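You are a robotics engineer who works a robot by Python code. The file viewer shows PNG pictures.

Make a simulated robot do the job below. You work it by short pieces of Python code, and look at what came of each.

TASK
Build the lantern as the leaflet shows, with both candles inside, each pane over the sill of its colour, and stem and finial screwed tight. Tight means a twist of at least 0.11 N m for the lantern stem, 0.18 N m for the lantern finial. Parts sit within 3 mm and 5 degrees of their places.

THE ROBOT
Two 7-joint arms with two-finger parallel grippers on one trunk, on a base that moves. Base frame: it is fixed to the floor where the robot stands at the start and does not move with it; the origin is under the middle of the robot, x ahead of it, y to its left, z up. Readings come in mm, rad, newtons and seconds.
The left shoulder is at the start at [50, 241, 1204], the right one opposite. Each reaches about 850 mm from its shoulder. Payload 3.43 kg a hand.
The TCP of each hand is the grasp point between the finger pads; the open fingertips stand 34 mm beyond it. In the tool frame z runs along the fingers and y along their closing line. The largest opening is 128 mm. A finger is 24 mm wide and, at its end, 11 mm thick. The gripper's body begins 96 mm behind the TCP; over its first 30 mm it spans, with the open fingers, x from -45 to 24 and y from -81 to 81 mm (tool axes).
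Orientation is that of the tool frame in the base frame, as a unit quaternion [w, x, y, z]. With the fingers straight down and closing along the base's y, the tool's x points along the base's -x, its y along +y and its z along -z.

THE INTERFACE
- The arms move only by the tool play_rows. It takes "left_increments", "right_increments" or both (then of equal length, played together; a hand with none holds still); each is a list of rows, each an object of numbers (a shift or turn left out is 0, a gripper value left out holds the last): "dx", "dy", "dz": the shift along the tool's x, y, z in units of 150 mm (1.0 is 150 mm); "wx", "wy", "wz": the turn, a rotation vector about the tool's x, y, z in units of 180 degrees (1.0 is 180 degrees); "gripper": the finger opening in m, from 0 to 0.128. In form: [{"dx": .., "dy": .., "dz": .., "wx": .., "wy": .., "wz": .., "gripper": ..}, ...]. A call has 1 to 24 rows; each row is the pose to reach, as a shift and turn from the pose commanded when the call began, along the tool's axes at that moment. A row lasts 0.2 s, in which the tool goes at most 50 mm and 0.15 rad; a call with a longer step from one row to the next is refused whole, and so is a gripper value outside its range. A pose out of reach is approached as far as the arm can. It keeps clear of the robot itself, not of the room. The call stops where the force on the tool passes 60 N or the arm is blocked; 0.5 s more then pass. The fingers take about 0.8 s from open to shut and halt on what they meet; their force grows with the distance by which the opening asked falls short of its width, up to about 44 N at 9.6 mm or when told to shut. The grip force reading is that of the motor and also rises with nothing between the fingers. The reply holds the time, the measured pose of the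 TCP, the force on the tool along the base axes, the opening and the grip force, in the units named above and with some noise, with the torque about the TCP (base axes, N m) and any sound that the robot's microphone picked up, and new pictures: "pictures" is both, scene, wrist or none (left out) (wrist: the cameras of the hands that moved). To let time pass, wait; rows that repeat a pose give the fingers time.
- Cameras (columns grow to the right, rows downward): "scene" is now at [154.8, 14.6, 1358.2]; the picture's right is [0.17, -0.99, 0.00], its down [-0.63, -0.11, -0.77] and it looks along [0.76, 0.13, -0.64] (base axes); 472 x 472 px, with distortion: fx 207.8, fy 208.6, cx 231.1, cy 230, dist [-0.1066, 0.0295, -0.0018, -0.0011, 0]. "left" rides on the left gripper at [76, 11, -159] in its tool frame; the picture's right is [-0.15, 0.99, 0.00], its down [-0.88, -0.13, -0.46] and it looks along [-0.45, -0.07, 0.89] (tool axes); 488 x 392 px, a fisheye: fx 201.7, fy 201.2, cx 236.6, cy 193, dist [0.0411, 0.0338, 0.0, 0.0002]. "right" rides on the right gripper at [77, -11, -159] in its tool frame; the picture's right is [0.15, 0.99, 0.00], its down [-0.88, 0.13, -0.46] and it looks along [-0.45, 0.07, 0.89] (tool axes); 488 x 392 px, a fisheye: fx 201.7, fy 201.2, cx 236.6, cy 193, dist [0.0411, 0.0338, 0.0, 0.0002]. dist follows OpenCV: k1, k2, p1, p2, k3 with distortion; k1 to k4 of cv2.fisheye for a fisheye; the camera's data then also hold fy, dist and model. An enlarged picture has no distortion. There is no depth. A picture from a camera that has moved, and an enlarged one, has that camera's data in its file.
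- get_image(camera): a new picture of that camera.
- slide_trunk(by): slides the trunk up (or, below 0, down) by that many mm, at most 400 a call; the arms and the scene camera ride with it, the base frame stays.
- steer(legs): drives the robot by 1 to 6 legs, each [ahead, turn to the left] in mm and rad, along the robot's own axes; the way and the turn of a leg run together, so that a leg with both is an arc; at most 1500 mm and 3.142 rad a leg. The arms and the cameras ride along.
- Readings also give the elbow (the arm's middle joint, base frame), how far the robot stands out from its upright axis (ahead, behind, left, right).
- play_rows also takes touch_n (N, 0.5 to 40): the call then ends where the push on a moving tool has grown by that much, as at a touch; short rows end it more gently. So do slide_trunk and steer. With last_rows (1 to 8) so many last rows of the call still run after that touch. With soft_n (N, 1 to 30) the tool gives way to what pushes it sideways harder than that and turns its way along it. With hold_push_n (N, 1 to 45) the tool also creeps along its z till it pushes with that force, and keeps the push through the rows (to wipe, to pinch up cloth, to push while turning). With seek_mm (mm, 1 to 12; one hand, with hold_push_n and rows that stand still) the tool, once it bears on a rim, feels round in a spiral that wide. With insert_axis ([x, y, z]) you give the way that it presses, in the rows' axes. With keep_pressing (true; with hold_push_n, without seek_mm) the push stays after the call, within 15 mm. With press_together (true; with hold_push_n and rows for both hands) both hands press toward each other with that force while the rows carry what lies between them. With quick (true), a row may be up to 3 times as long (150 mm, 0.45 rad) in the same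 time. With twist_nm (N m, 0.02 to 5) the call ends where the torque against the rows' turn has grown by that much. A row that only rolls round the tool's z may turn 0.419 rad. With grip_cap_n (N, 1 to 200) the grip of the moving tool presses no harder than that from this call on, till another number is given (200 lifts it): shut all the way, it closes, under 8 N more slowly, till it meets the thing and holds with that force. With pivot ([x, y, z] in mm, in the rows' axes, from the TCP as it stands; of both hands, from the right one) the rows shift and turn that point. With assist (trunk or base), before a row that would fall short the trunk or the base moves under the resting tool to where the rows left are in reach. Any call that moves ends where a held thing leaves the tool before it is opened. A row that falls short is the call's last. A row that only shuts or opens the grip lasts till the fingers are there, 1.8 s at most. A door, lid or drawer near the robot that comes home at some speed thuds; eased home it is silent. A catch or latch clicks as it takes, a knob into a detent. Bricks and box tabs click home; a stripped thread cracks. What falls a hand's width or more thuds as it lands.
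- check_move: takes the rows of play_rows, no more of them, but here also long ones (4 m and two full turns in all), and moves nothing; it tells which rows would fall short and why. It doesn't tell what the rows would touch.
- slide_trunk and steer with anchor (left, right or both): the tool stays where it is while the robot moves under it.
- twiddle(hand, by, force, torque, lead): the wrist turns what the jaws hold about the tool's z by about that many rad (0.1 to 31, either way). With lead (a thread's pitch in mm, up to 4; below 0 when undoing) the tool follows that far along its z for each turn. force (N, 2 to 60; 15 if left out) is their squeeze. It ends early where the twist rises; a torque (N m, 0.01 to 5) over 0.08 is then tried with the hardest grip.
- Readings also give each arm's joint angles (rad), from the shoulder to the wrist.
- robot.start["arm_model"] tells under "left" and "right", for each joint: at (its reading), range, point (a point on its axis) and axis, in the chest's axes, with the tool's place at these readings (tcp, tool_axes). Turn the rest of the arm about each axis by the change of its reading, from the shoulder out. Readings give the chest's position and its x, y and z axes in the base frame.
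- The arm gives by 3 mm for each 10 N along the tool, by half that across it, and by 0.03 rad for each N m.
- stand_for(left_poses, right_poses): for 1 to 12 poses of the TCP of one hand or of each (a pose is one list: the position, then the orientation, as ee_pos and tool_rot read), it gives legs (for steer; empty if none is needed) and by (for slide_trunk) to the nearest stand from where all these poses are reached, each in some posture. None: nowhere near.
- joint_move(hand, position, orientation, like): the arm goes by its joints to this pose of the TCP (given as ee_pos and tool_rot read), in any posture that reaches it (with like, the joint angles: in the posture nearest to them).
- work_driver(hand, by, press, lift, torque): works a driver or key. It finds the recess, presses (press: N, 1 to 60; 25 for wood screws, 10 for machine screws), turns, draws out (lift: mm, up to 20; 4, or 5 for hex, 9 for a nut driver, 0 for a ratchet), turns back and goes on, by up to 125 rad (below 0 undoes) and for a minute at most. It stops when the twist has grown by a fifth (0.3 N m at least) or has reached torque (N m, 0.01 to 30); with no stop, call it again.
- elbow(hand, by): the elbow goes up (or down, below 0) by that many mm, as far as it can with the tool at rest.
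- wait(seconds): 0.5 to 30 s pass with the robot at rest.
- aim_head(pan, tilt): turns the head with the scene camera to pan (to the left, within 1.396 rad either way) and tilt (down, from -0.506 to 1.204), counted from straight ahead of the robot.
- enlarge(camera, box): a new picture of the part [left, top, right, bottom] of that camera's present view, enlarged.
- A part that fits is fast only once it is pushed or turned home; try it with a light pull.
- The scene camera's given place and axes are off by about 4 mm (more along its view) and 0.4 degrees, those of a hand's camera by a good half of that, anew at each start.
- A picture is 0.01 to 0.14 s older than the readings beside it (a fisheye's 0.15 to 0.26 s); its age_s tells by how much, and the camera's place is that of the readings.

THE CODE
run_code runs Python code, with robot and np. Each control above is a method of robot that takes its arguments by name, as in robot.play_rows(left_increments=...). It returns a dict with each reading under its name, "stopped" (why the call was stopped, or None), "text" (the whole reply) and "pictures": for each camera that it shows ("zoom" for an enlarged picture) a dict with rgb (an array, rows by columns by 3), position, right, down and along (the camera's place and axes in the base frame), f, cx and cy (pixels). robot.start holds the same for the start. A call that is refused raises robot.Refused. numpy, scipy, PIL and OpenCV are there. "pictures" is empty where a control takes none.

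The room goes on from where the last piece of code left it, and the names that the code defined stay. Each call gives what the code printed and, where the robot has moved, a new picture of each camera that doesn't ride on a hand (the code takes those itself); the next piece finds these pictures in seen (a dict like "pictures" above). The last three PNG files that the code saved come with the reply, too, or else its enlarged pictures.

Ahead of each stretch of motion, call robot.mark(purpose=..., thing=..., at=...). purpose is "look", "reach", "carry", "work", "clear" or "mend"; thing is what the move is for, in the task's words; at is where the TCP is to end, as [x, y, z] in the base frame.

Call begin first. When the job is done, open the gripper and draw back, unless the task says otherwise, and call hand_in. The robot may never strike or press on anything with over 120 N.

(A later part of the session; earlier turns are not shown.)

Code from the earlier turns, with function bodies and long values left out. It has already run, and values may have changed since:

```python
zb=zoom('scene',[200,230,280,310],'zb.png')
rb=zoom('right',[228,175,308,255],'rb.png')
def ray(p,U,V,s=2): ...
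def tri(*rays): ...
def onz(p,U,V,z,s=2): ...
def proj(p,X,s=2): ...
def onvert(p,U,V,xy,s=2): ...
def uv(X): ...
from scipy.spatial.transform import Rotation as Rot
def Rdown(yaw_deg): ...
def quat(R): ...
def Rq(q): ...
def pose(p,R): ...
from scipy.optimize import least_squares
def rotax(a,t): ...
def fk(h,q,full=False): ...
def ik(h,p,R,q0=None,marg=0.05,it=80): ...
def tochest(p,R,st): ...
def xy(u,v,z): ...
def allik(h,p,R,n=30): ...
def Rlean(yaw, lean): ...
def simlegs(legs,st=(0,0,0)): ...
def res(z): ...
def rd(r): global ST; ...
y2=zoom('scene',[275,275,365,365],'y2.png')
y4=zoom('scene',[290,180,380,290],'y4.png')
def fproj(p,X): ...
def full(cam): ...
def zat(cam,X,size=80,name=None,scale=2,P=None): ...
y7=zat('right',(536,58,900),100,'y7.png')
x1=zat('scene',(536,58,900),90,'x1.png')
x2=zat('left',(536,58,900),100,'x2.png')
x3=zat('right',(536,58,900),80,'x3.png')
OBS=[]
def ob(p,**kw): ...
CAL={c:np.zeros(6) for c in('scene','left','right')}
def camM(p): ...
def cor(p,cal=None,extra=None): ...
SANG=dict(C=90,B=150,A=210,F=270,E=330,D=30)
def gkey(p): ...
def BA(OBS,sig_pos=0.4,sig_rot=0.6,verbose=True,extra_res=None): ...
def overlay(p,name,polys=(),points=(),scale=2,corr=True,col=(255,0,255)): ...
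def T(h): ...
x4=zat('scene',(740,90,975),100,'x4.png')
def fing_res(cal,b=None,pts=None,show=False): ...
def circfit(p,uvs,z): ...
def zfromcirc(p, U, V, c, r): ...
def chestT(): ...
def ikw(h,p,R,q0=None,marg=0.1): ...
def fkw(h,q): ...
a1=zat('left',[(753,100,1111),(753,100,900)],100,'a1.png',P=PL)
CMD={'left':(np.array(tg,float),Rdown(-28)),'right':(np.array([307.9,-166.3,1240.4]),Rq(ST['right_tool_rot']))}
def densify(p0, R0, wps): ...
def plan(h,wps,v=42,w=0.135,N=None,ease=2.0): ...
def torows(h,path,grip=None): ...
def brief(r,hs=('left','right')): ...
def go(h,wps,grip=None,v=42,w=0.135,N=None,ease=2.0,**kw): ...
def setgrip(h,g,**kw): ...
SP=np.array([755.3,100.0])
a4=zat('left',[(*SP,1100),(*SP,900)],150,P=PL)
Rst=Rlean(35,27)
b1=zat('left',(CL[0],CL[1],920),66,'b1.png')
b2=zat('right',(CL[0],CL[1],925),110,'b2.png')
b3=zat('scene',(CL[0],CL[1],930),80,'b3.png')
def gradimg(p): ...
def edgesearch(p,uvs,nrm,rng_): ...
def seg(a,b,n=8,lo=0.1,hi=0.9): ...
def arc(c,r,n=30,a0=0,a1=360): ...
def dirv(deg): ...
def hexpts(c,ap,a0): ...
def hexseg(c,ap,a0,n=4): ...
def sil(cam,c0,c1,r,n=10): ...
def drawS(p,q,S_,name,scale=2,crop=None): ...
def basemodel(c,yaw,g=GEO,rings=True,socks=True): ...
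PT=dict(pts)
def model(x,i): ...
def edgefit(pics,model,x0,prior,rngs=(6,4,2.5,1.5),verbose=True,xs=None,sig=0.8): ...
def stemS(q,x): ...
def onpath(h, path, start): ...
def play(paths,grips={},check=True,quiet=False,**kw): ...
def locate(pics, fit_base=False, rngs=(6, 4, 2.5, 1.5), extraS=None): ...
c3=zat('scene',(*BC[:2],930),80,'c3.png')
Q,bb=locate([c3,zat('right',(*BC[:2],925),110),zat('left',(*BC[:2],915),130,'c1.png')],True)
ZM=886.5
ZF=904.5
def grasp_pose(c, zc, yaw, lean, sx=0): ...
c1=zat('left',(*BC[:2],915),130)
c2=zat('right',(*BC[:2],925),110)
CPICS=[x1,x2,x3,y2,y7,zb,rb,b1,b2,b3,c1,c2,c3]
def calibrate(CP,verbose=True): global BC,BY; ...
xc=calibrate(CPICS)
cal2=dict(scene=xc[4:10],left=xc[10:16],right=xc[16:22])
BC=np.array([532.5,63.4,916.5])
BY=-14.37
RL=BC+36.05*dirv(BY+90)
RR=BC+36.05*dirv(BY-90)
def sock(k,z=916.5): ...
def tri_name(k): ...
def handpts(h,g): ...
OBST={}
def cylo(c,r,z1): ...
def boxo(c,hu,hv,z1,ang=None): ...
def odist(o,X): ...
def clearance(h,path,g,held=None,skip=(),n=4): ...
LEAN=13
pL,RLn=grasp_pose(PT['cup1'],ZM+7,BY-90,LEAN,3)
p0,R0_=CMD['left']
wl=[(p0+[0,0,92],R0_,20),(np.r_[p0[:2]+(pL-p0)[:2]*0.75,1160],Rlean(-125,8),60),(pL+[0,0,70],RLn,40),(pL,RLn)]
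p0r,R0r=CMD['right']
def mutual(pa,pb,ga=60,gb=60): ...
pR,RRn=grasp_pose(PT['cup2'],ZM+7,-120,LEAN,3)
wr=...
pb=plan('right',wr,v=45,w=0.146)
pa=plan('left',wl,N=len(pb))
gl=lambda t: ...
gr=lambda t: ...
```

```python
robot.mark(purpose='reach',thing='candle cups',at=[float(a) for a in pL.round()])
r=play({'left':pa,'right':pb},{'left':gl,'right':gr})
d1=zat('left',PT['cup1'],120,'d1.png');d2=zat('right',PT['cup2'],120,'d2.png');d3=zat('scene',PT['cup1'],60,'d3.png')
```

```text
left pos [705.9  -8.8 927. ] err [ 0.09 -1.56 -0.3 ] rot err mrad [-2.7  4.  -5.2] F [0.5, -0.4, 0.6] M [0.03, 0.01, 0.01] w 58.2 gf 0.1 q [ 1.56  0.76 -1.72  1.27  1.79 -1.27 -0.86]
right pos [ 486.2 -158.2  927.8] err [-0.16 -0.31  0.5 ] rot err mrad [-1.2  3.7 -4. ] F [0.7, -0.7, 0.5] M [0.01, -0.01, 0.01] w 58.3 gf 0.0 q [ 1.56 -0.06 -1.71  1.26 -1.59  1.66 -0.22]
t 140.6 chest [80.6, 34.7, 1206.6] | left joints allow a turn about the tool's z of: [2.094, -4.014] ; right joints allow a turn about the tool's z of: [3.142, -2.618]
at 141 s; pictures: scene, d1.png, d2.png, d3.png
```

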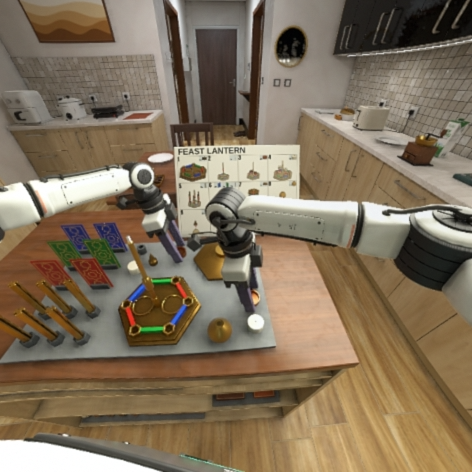

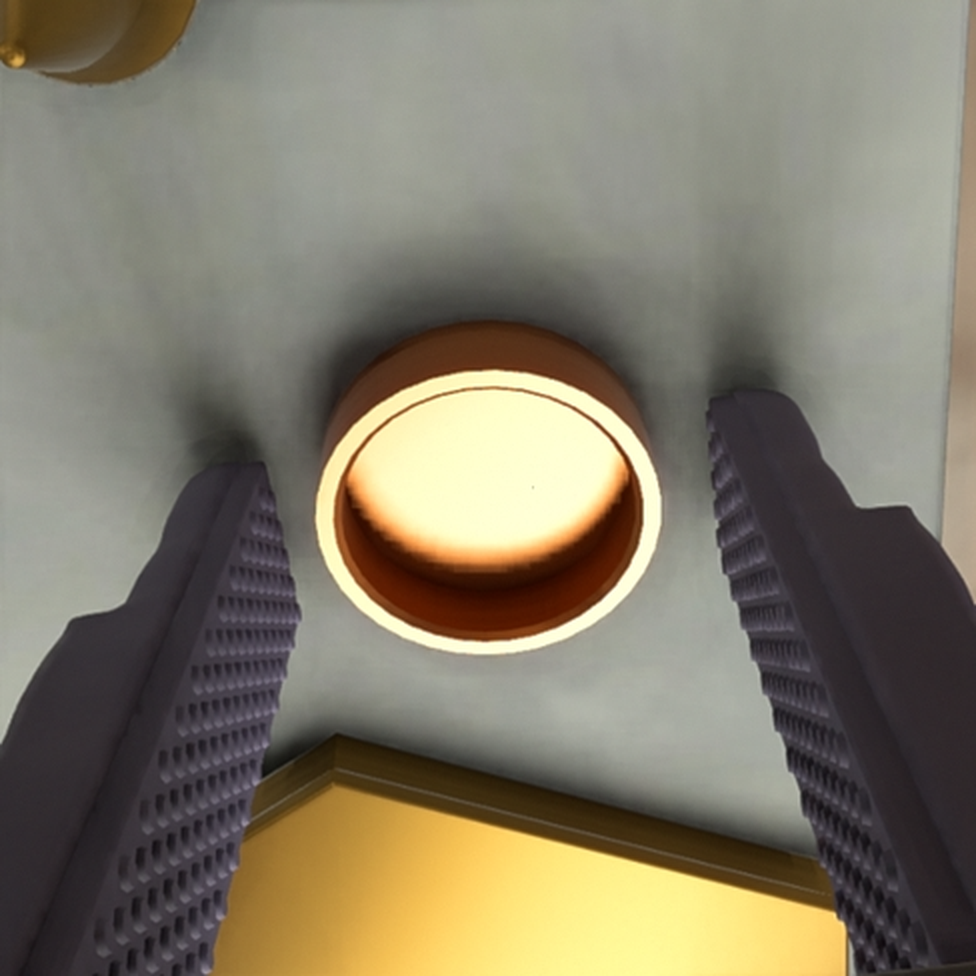

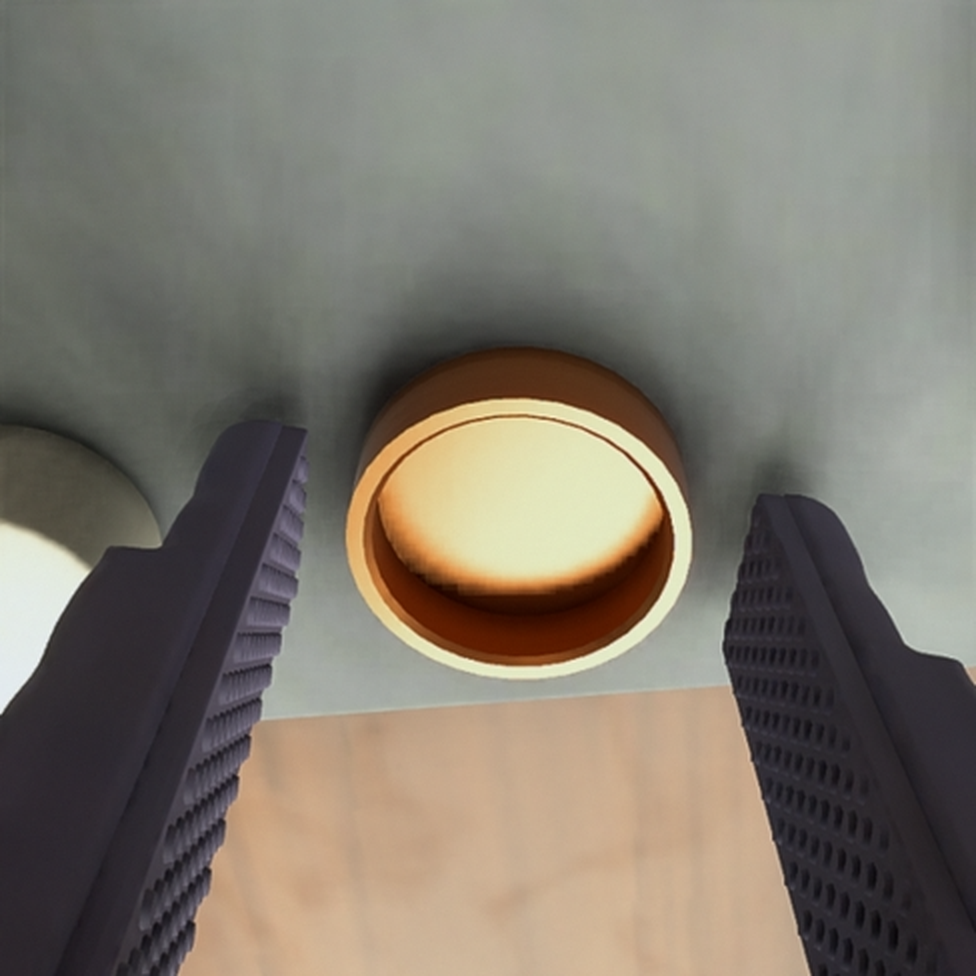

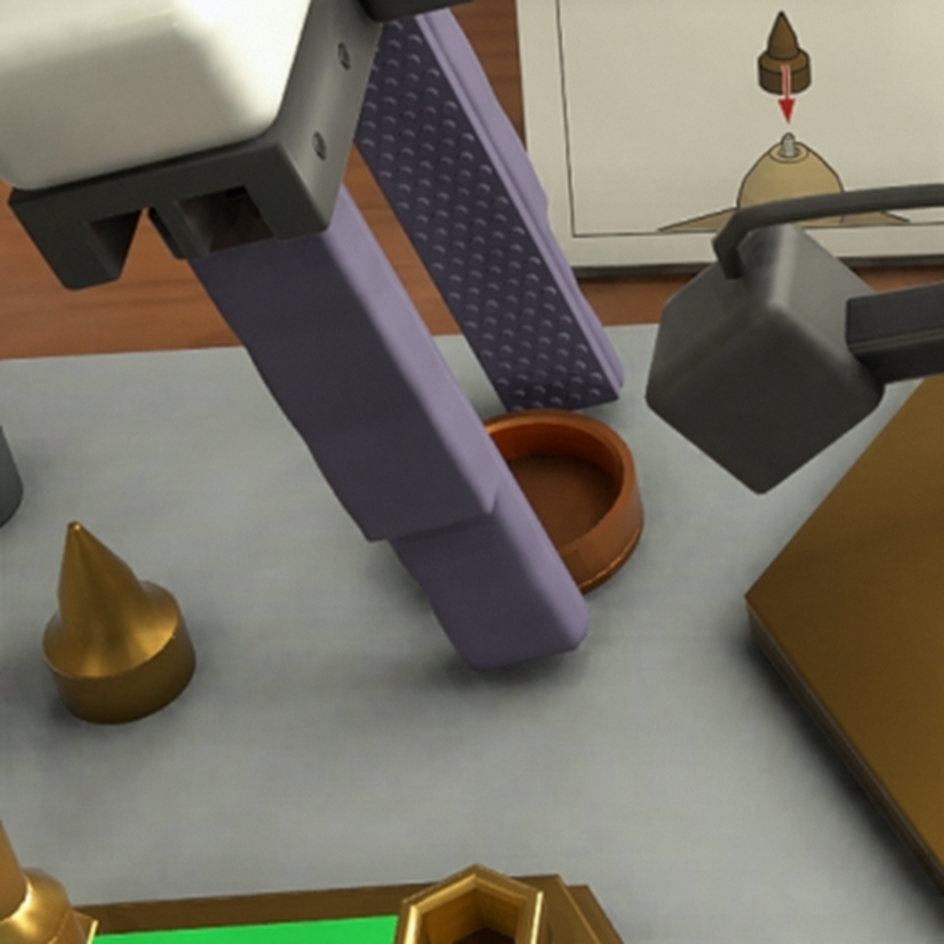

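```python
def cupS(q,x,ro=22.6,ri=20.0,hh=14):
    c=np.array(x[:3]);az=np.degrees(np.arctan2(*(q['position']-c)[1::-1]))
    return np.vstack([arc(c,ro,40),arc(c,ri,30),arc(c-[0,0,hh],ro,16,az-70,az+70)])
qd=[cor(d1),cor(d3),cor(a4),cor(y4)]
xq=edgefit([d1,d3,a4,y4],lambda x,i:(qd[i],cupS(qd[i],x,*x[3:6])),np.r_[PT['cup1'],22.6,20,14],[2,2,2,1,1,1],rngs=(8,6,4,2.5,1.5));print('cup1',xq)
drawS(d1,qd[0],cupS(qd[0],xq,*xq[3:6]),'o1.png')
def fingtool(p,h,ua,ub,g):
    # where the near fingertip corners lie, as an offset from the tool pose read
    pp,R=T(h);E=[]
    for u_ in(ua,ub):
        o,d=ray(cor(p),*u_);o=R.T@(o-pp);d=R.T@d;E.append(o+d*(34-o[2])/d[2])
    E=np.array(E);return E.mean(0)-[12,0,34],np.linalg.norm(E[0]-E[1])-g
for p,h,ua,ub,k in((d1,'left',(264,463),(711,398),'cup1'),(d2,'right',(306,430),(759,494),'cup2')):
    q=cor(p);x=edgefit([p],lambda x,i:(q,cupS(q,x,*xq[3:6])),PT[k],[3,3,3],rngs=(8,6,4,2.5,1.5));pp,R=T(h)
    print(h,'cup rim',x,'in tool',R.T@(x-pp),'finger offset',fingtool(p,h,ua,ub,58.2))
print('left far fingertip corner',tri(ray(cor(d1),711,398),ray(cor(d3),505,411))[0], 'predicted',T('left')[0]+T('left')[1]@np.array([12,29.6,34]))
```

```text
edges [62, 41, 79, 82] median res px 0.31
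cup1 [704.5  -12.17 899.84  20.49  20.4   13.11]
edges [65] median res px 0.52
left cup rim [706.6   -7.   909.88] in tool [ 5.78  0.28 16.23] finger offset (array([-1.43,  0.54,  0.  ]), np.float64(2.5883629550683267))
edges [82] median res px 0.23
right cup rim [ 485.65 -162.2   899.08] in tool [ 2.9   1.62 28.81] finger offset (array([1.16, 2.4 , 0.  ]), np.float64(2.1643155786056028))
left far fingertip corner [736.49 -12.08 894.16] predicted [735.41 -12.48 891.06]
at 141 s; pictures: o1.png
```

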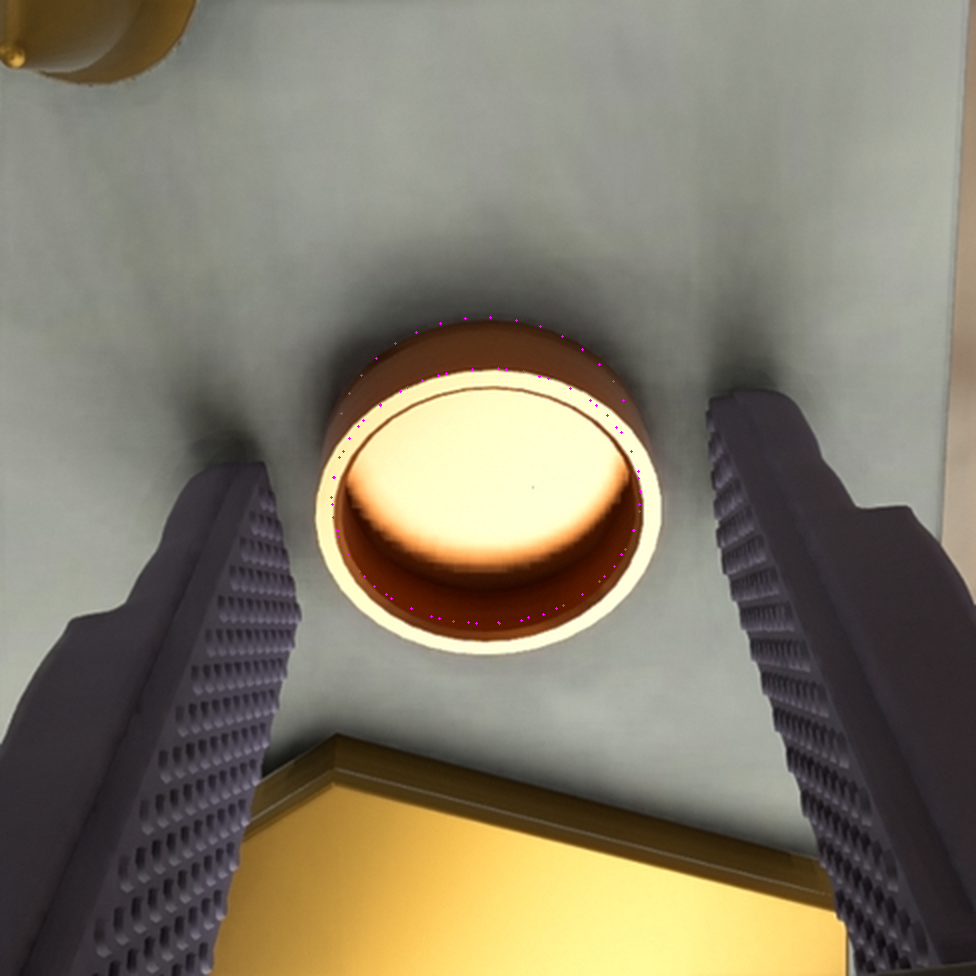

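```python
def fitcircle(q,uvs,x0,r=None,z=None):
    def f(x):
        zz=x[2] if z is None else z;rr_=x[2] if r is None else r
        return [np.linalg.norm(onz(q,u,v,zz)[:2]-x[:2])-rr_ for u,v in uvs]
    return least_squares(f,x0).x
c_l=[(490,370),(315,512),(662,507),(490,655)];c_r=[(520,398),(347,535),(692,540),(521,680)]
print(fitcircle(cor(d1),c_l,[704,-12,22],z=900.7),fitcircle(cor(d2),c_r,[484,-162,22],z=900.7))
xq=edgefit([d1,d3,a4,y4],lambda x,i:(qd[i],cupS(qd[i],x,*x[3:6])),np.r_[704.5,-12,900.7,22.6,20,14],[2,2,2,1,1,1],rngs=(4,2.5,1.5),xs=np.r_[fitcircle(cor(d1),c_l,[704,-12,22],z=900.7)[:2],900.7,22.6,20,14]);print('cup1',xq)
pl,Rl=T('left')
polys=[[pl+Rl@np.array(a) for a in [(12,s*29.6,-20),(12,s*29.6,34),(-12,s*29.6,34),(-12,s*29.6,-20)]] for s in(1,-1)]+[[pl+Rl@np.array(a) for a in [(12,-40,20),(12,-40,34),(-12,-40,34),(-12,-40,20)]]]
overlay(d3,'o2.png',polys+[arc(xq[:3],xq[3],40)[:,:3]])
drawS(d1,qd[0],cupS(qd[0],xq,*xq[3:6]),'o1.png')
```

```text
[703.84 -14.49  23.12] [ 486.22 -161.36   22.54]
edges [86, 37, 63, 74] median res px 0.29
cup1 [703.98 -13.95 901.22  22.9   20.6   12.87]
at 141 s; pictures: o2.png, o1.png
```

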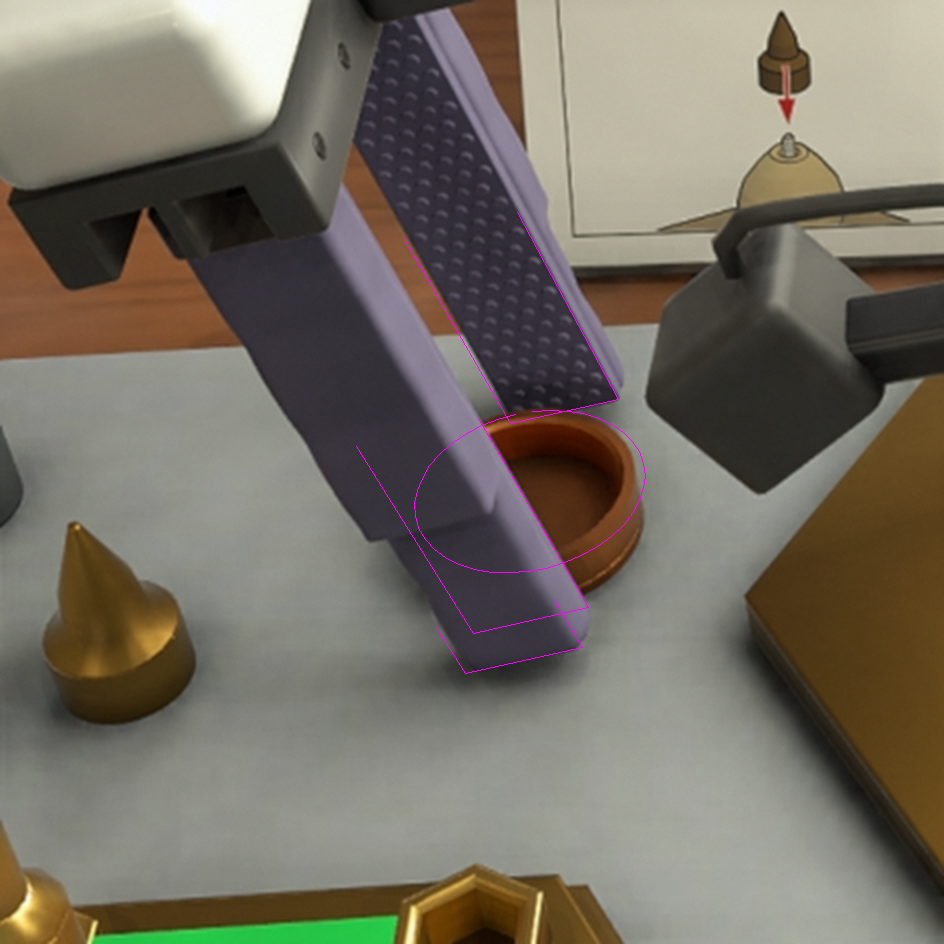

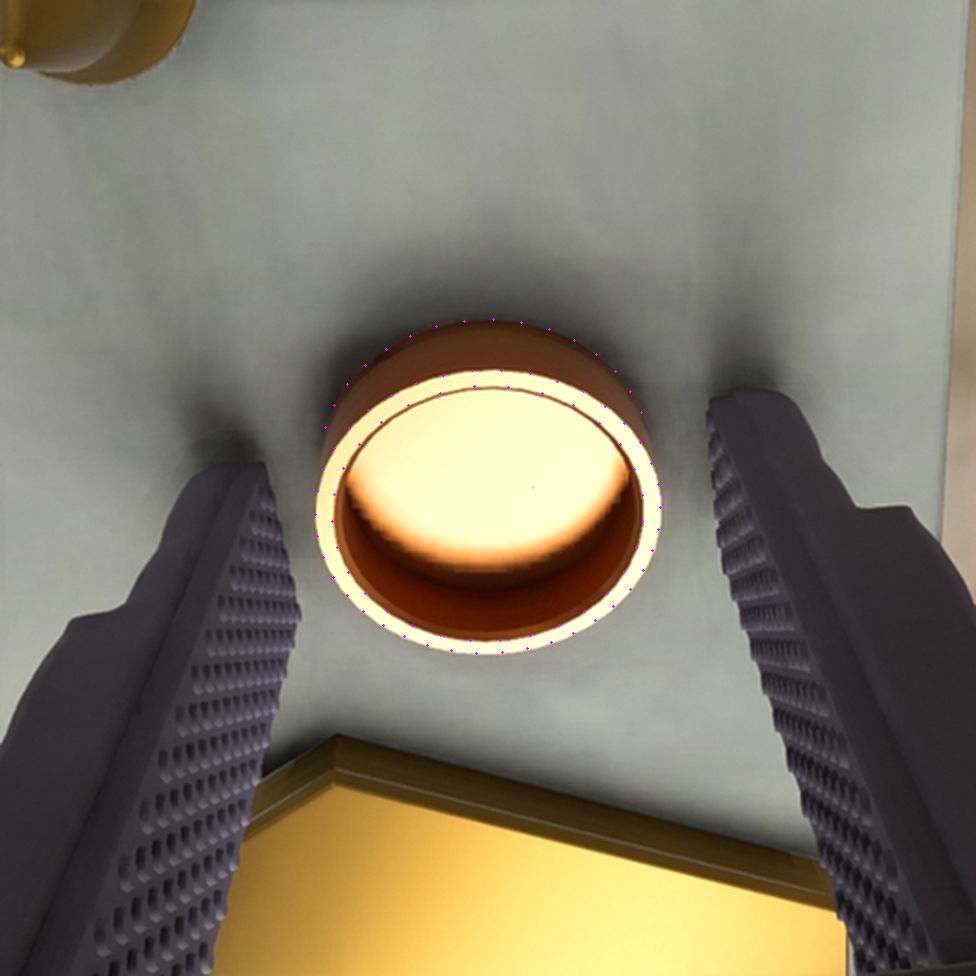

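```python
r=play({h:[(CMD[h][0],CMD[h][1],0)] for h in('left','right')},{'left':0,'right':0},check=False,grip_cap_n=20)
def heldcyl(R,r_,zb,zt,sx=3):
    # points of an upright part held at the fingertips, in tool axes (zb, zt from the fingertips' height)
    P=[np.r_[np.array([sx,0,34])+R.T@(r_*dirv(a)+[0,0,z]),0] for a in range(0,360,30) for z in(zb,zt)];return np.array(P)
del OBST['cup1'],OBST['cup2']
pLs,RLs=grasp_pose(RL,ZF+7,BY-90,LEAN,3);pRs,RRs=grasp_pose(RR,ZF+7,BY+90,LEAN,3)
wl=[(pL+[0,0,58],RLn,25),(pLs+95*dirv(BY)+8*dirv(BY+90)+[0,0,42],RLn,50),(pLs+[0,0,32],RLn,20),(pLs+[0,0,9],RLn)]
pstage=pRs-75*dirv(BY+90)+[0,0,48]
wr=[(pR+[0,0,45],Rlean(-140,LEAN),20),((pR+pstage)/2+[0,-15,40],Rlean(-215,LEAN),30),(pstage,RRs)]
pb=plan('right',wr,v=45,w=0.146);pa=plan('left',wl,N=len(pb))
clearance('left',pa,45,heldcyl(RLn,23,-7,7));clearance('right',pb,45,heldcyl(RRn,23,-7,7));mutual(pa,pb,45,45)
print(robot.check_move(left_increments=torows('left',pa[:24]),right_increments=torows('right',pb[:24]))['text'])
```

```text
left pos [705.9  -8.8 927.2] err [ 0.09 -1.56 -0.1 ] rot err mrad [-2.7  4.  -5.2] F [-0.1, -0.2, 0.4] M [0.02, 0.05, -0.02] w 44.1 gf 17.4 q [ 1.56  0.76 -1.72  1.27  1.79 -1.27 -0.86]
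right pos [ 486.2 -158.2  927.7] err [-0.16 -0.31  0.4 ] rot err mrad [-2.7  2.8 -2. ] F [0.1, 0.6, -0.4] M [0.0, 0.0, -0.03] w 43.7 gf 16.9 q [ 1.56 -0.06 -1.71  1.26 -1.59  1.66 -0.22]
t 142.0 chest [80.7, 34.6, 1206.6] | left joints allow a turn about the tool's z of: [2.094, -4.014] ; right joints allow a turn about the tool's z of: [3.142, -2.618]
left 23 rows; nearest [('sC', (4.8, 3.9)), ('stemgrip', (5.4, 3.16)), ('sill1', (5.9, 4.0)), ('sill2', (5.9, 4.0))]
right 23 rows; nearest [('w2', (13.9, 0.45)), ('dome', (15.7, 1.38)), ('sF', (36.0, 3.0)), ('roofplate', (38.5, 0.14))]
mutual [91, 86, 81, 76, 77, 88, 104, 108, 107, 111, 118, 118, 119, 121, 123, 124, 122, 118, 116, 115, 116, 118, 118]
every row is in reach
at 142 s; pictures: scene
```

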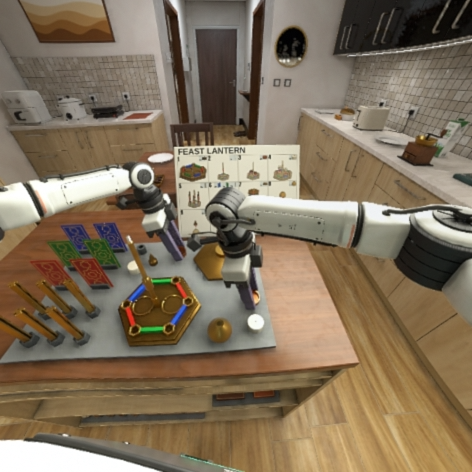

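```python
robot.mark(purpose='carry',thing='candle cups',at=[float(a) for a in pLs.round()])
r=play({'left':pa,'right':pb})
e1=zat('left',np.r_[RL[:2],912],150,'e1.png');e2=zat('right',np.r_[RL[:2],912],130,'e2.png');e3=zat('scene',np.r_[BC[:2],915],85,'e3.png')
```

```text
left pos [543.5 101.1 954.4] err [ 0.88 -1.8   0.1 ] rot err mrad [-4.3  2.8 -5. ] F [-0.6, 0.5, -1.0] M [0.01, 0.0, 0.0] w 44.1 gf 17.2 q [ 1.67  1.33 -1.77  2.15  1.65 -1.27 -0.53]
right pos [504.7 -48.6 994.5] err [0.93 0.15 1.2 ] rot err mrad [-2.8 -1.3  2.2] F [-0.3, 0.5, -0.1] M [-0.02, 0.03, 0.02] w 43.7 gf 17.2 q [ 1.65 -0.02 -1.61  1.39 -1.4   1.33  2.72]
t 147.1 chest [79.6, 34.6, 1208.8] | left joints allow a turn about the tool's z of: [2.443, -3.491] ; right joints allow a turn about the tool's z of: [0.349, -5.585]
at 147 s; pictures: scene, e1.png, e2.png, e3.png
```

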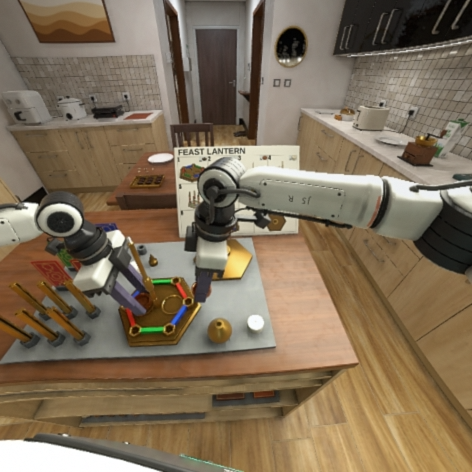

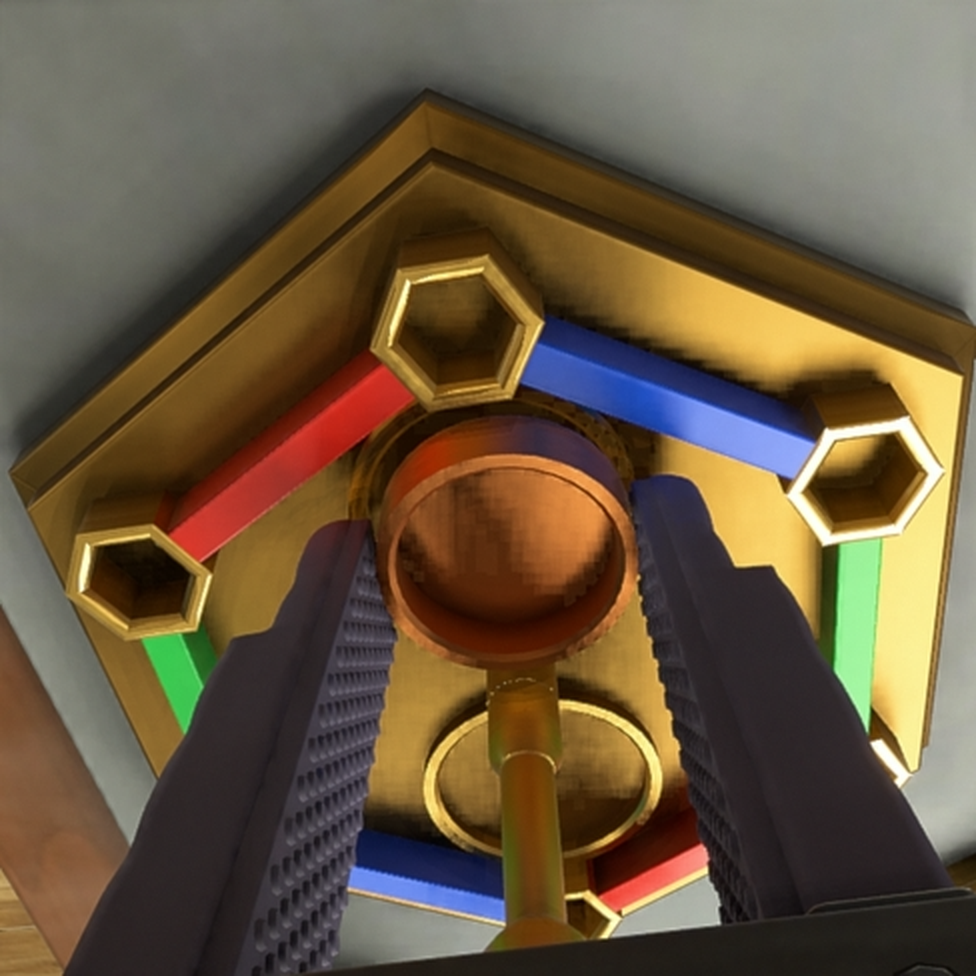

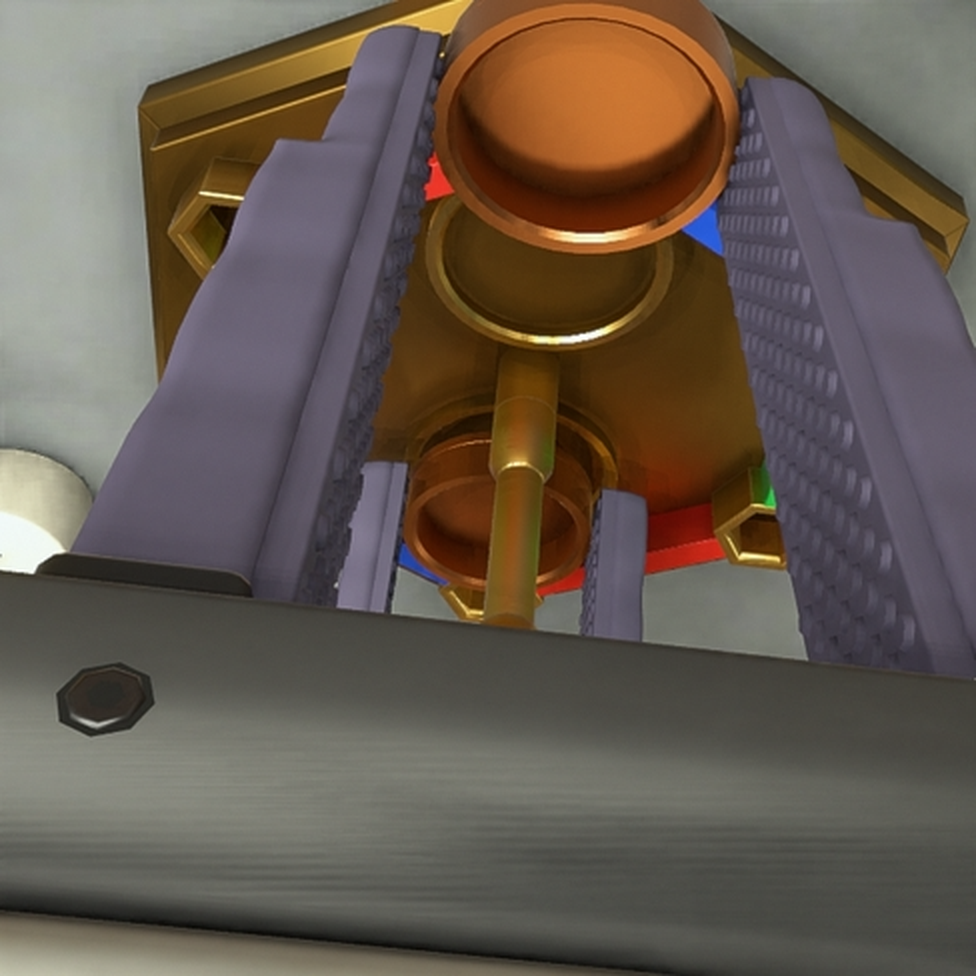

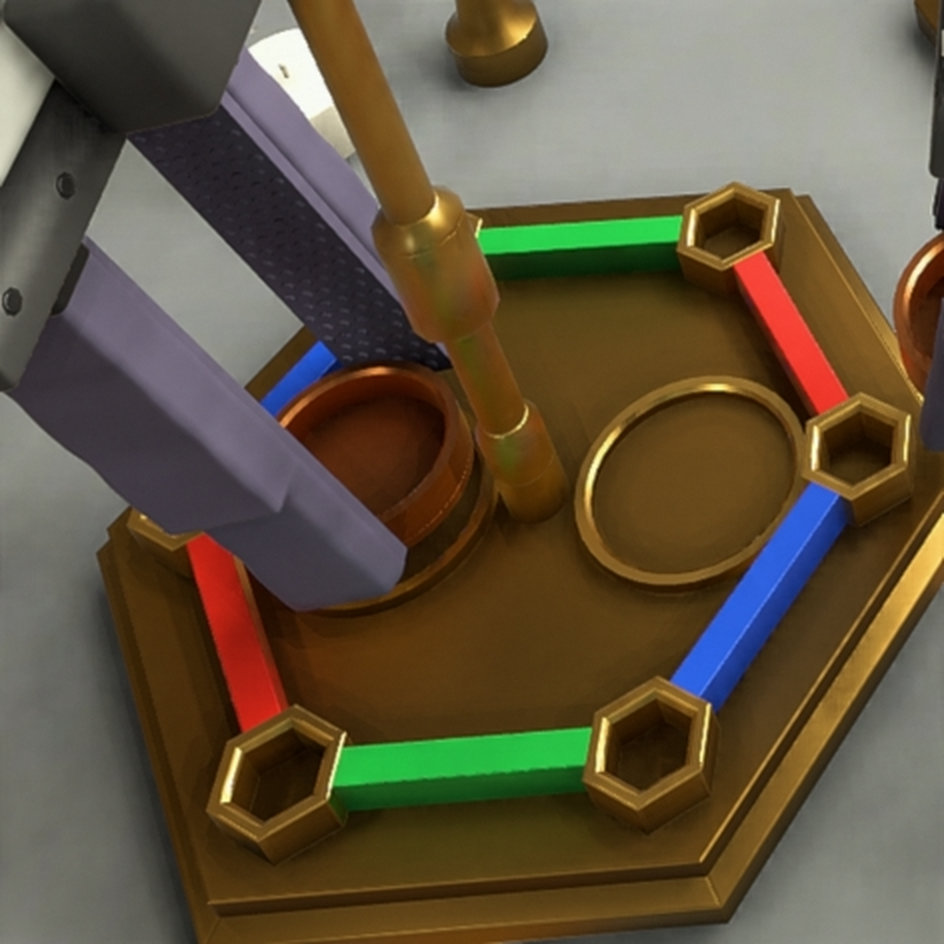

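```python
Q,bb=locate([e1,e2,e3],rngs=(7,5,3,1.5))
def fitrim(Qs,uvl,x0,r_):
    return least_squares(lambda x:[np.linalg.norm(onz(q,u,v,x[2])[:2]-x[:2])-r_ for q,uvs in zip(Qs,uvl) for u,v in uvs],x0)
s=fitrim(Q,[[(507,453),(378,560),(638,552),(510,670)],[(405,527),(592,520),(560,577)],[(378,365),(461,432),(400,514)]],[541,98,927],22.7);print(s.x,s.fun)
xc_=edgefit([e1,e2,e3],lambda x,i:(Q[i],cupS(Q[i],x,22.7,20.4,13.5)),s.x,[1,1,1],rngs=(2.5,1.5));print('cup',xc_,'offset from ring',xc_[:2]-RL[:2])
for i,p in enumerate((e1,e2,e3)): drawS(p,Q[i],np.vstack([cupS(Q[i],xc_,22.7,20.4,13.5),basemodel(BC,BY)]),f'o{i}.png')
```

```text
edges [288, 230, 318] median res px 0.26
base [532.5   63.4  916.5  -14.37] extras [[-0.1, -1.2, -0.1, 1.1, 0.1, -0.8], [0.2, 0.3, 0.5, 0.4, 0.1, 0.5], [-0.0, 0.2, 0.1, -0.0, -0.0, 0.1]]
[543.4   97.99 925.69] [-0.01 -0.75  0.12 -0.04 -0.88  0.79 -0.18 -0.33  0.09 -1.2 ]
edges [85, 79, 56] median res px 0.36
cup [543.65  98.18 926.36] offset from ring [ 2.21 -0.15]
at 147 s; pictures: o0.png, o1.png, o2.png
```

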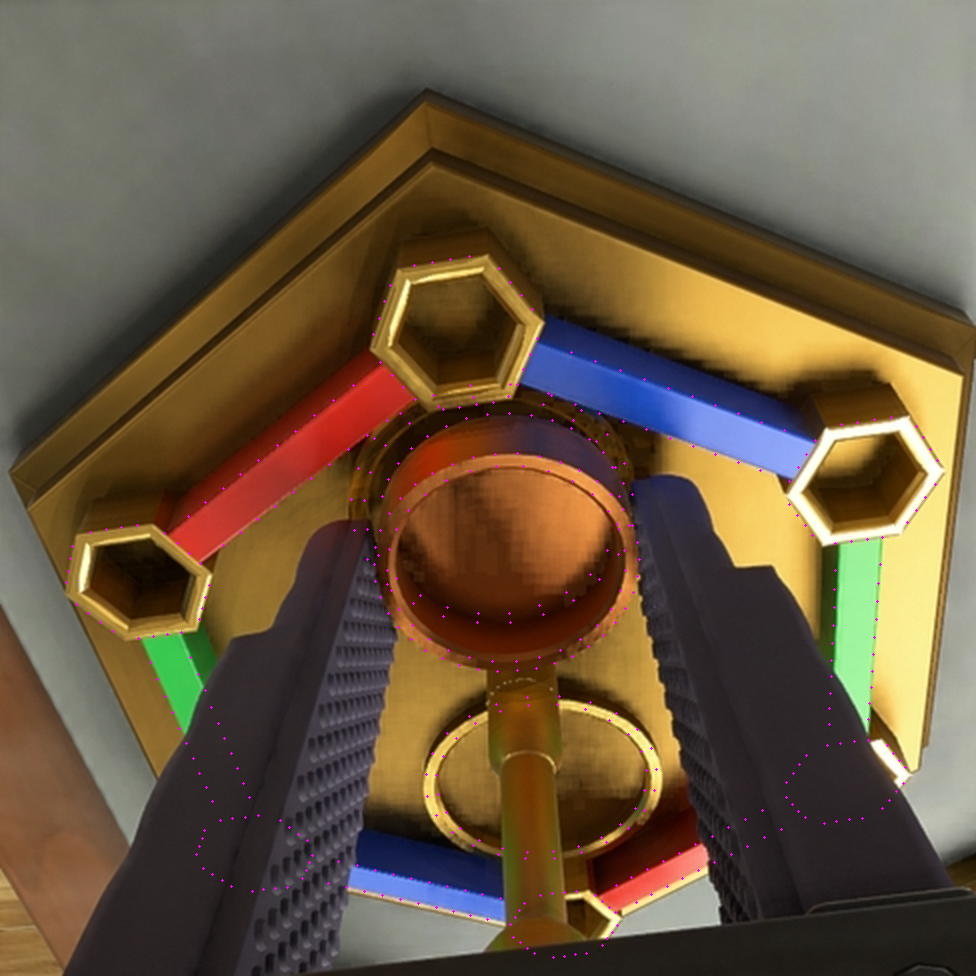

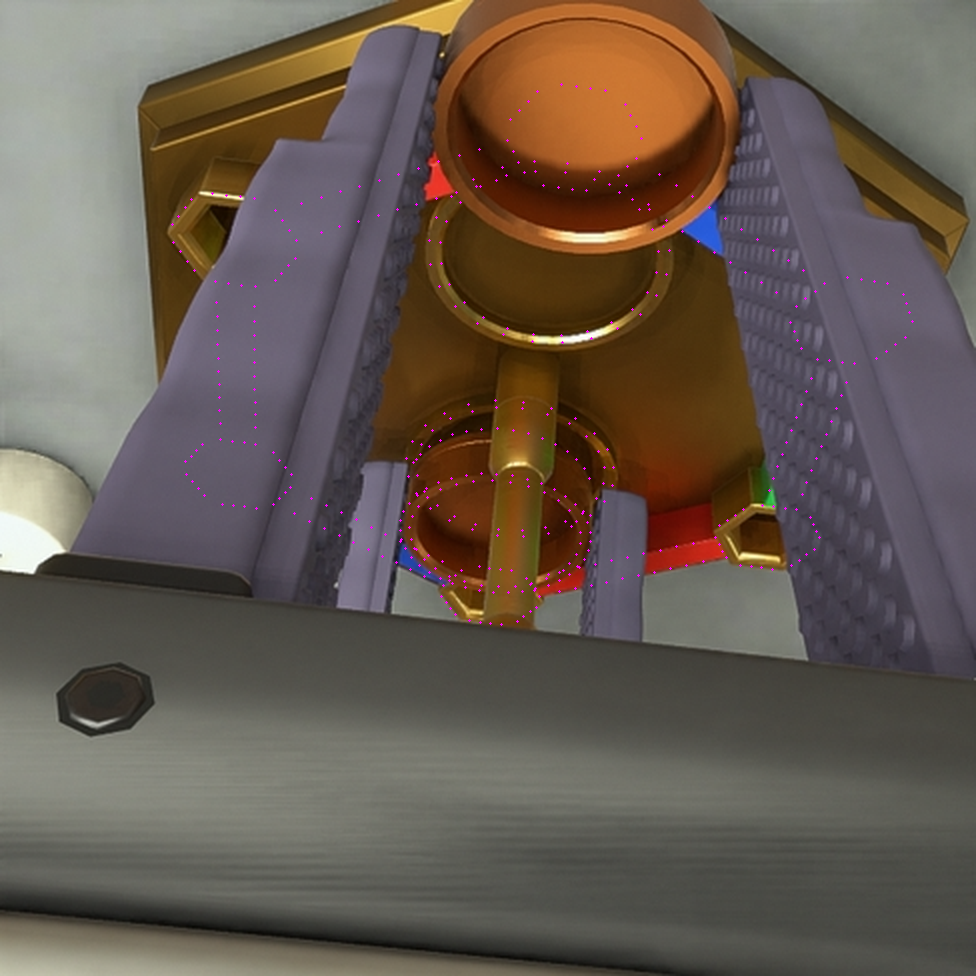

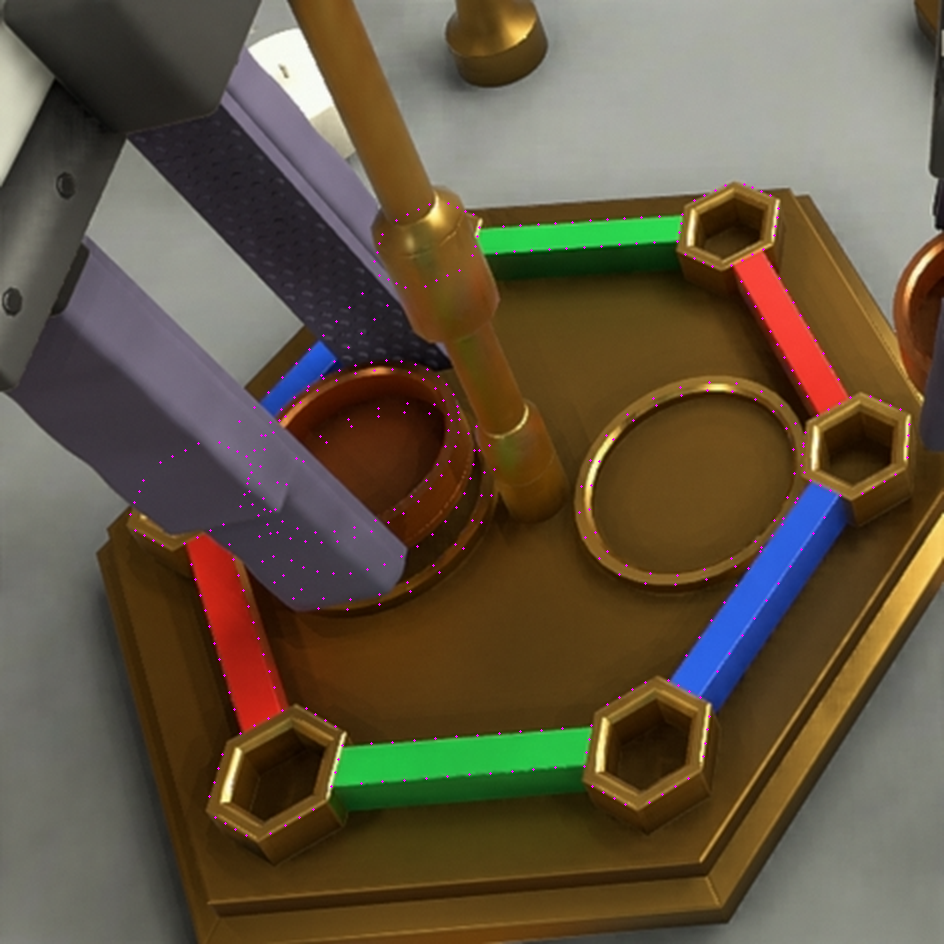

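```python
p,R=CMD['left'];p2=p+[-2.1,0.2,0]
r=go('left',[(p2+[0,0,-3],R,1.5),(p2+[0,0,-13],R)],v=3,ease=0.7,touch_n=3)
print('sank',p[2]-CMD['left'][0][2])
e3=zat('scene',np.r_[RL[:2],915],60,'e3.png');e2=zat('right',np.r_[RL[:2],912],60,'e2.png')
```

```text
left pos [539.4 102.3 947.3] err [-1.12 -0.8   0.  ] rot err mrad [-2.7  4.  -5.2] F [-0.9, 0.4, 0.0] M [0.01, 0.02, 0.01] w 44.1 gf 17.1 q [ 1.65  1.33 -1.77  2.15  1.64 -1.26 -0.52]
t 148.6 chest [79.6, 34.6, 1208.7] | left joints allow a turn about the tool's z of: [2.443, -3.491] ; stopped in row 5 (left hand): the force on the tool changed by as much as was asked; the commanded pose now lies on the row's line, as far along as the tool got
sank 7.004463408240781
at 149 s; pictures: scene, e3.png, e2.png
```

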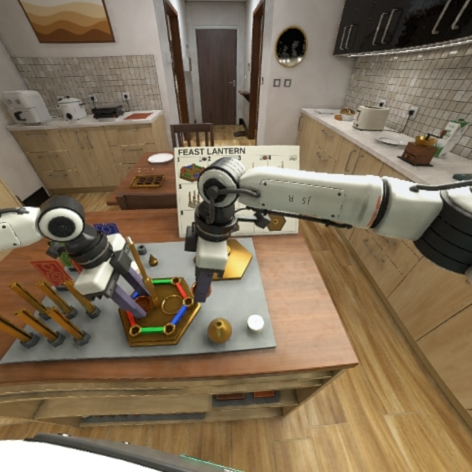

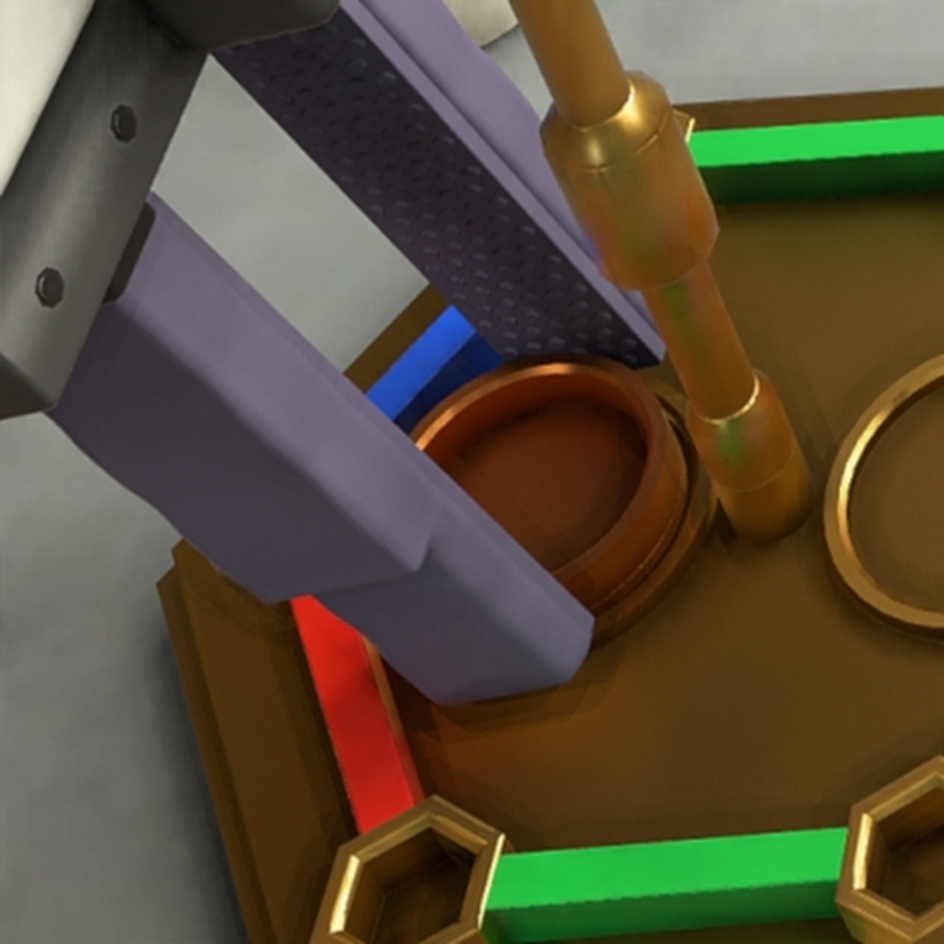

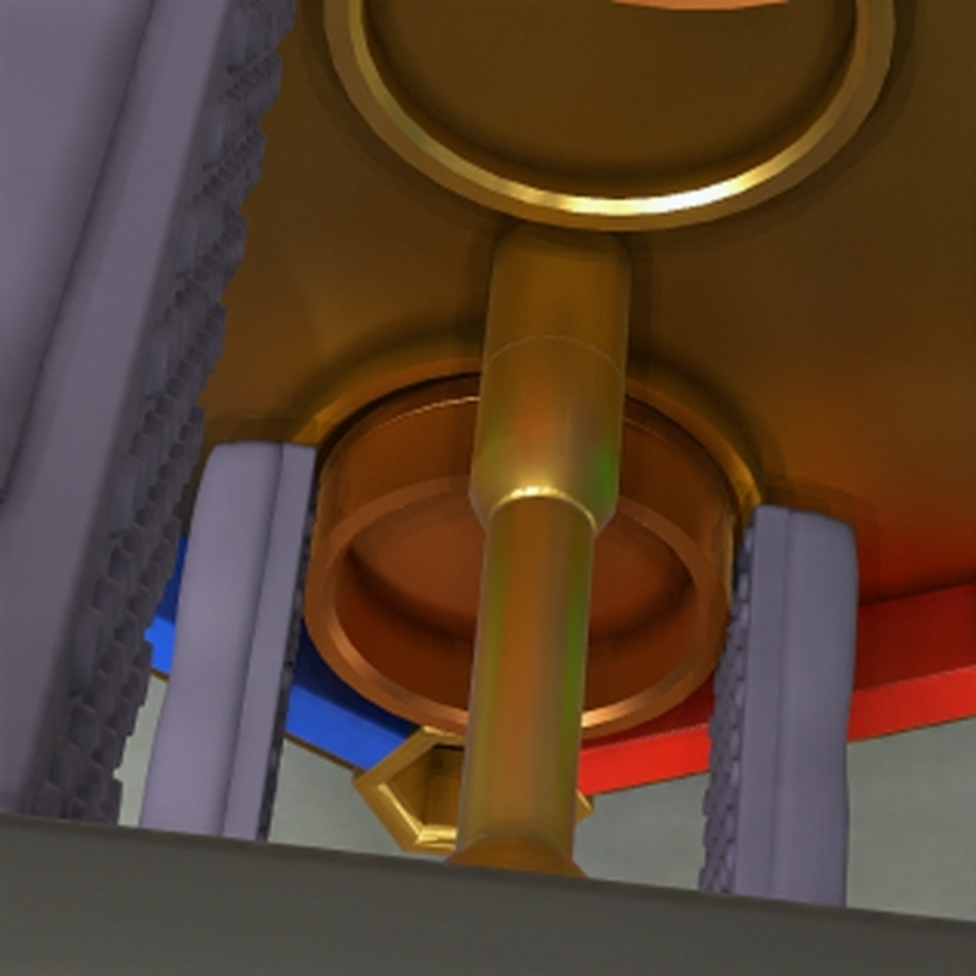

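```python
e1=zat('left',np.r_[RL[:2],912],150);e2=zat('right',np.r_[RL[:2],912],130);e3=zat('scene',np.r_[BC[:2],915],85)
Q,bb=locate([e1,e2,e3],rngs=(7,5,3,1.5))
def cupS2(q,x):
    c=np.array(x[:3]);az=np.degrees(np.arctan2(*(q['position']-c)[1::-1]));Rt=Rot.from_rotvec([x[3]/1000,x[4]/1000,0]).as_matrix()
    S_=np.vstack([arc([0,0,0],22.7,40),arc([0,0,0],20.4,30),arc([0,0,-12.5],22.7,16,az-70,az+70)]);return np.c_[S_[:,:3]@Rt.T+c,S_[:,3:]@Rt.T]
xc2=edgefit([e1,e2,e3],lambda x,i:(Q[i],cupS2(Q[i],x)),[540.2,99,919.4,0,0],[1.5,1.5,1.5,30,30],rngs=(3,2.5,2,1.5));print('cup',xc2,'offset from ring',xc2[:2]-RL[:2])
for i,p in enumerate((e1,e3)): drawS(p,Q[2*i],np.vstack([cupS2(Q[2*i],xc2),basemodel(BC,BY)]),f'o{i}.png')
e4=zat('left',np.r_[RL[:2],912],70,'e4.png')
```

```text
edges [282, 234, 297] median res px 0.25
base [532.5   63.4  916.5  -14.37] extras [[0.7, -1.7, -0.3, 1.9, 0.7, 0.3], [0.0, 0.5, 0.2, -0.1, -0.1, 0.2], [-0.1, 0.2, 0.2, -0.1, -0.0, 0.1]]
edges [84, 70, 61] median res px 0.28
cup [541.1   99.16 920.19   6.22   2.26] offset from ring [-0.35  0.84]
at 149 s; pictures: o0.png, o1.png, e4.png
```

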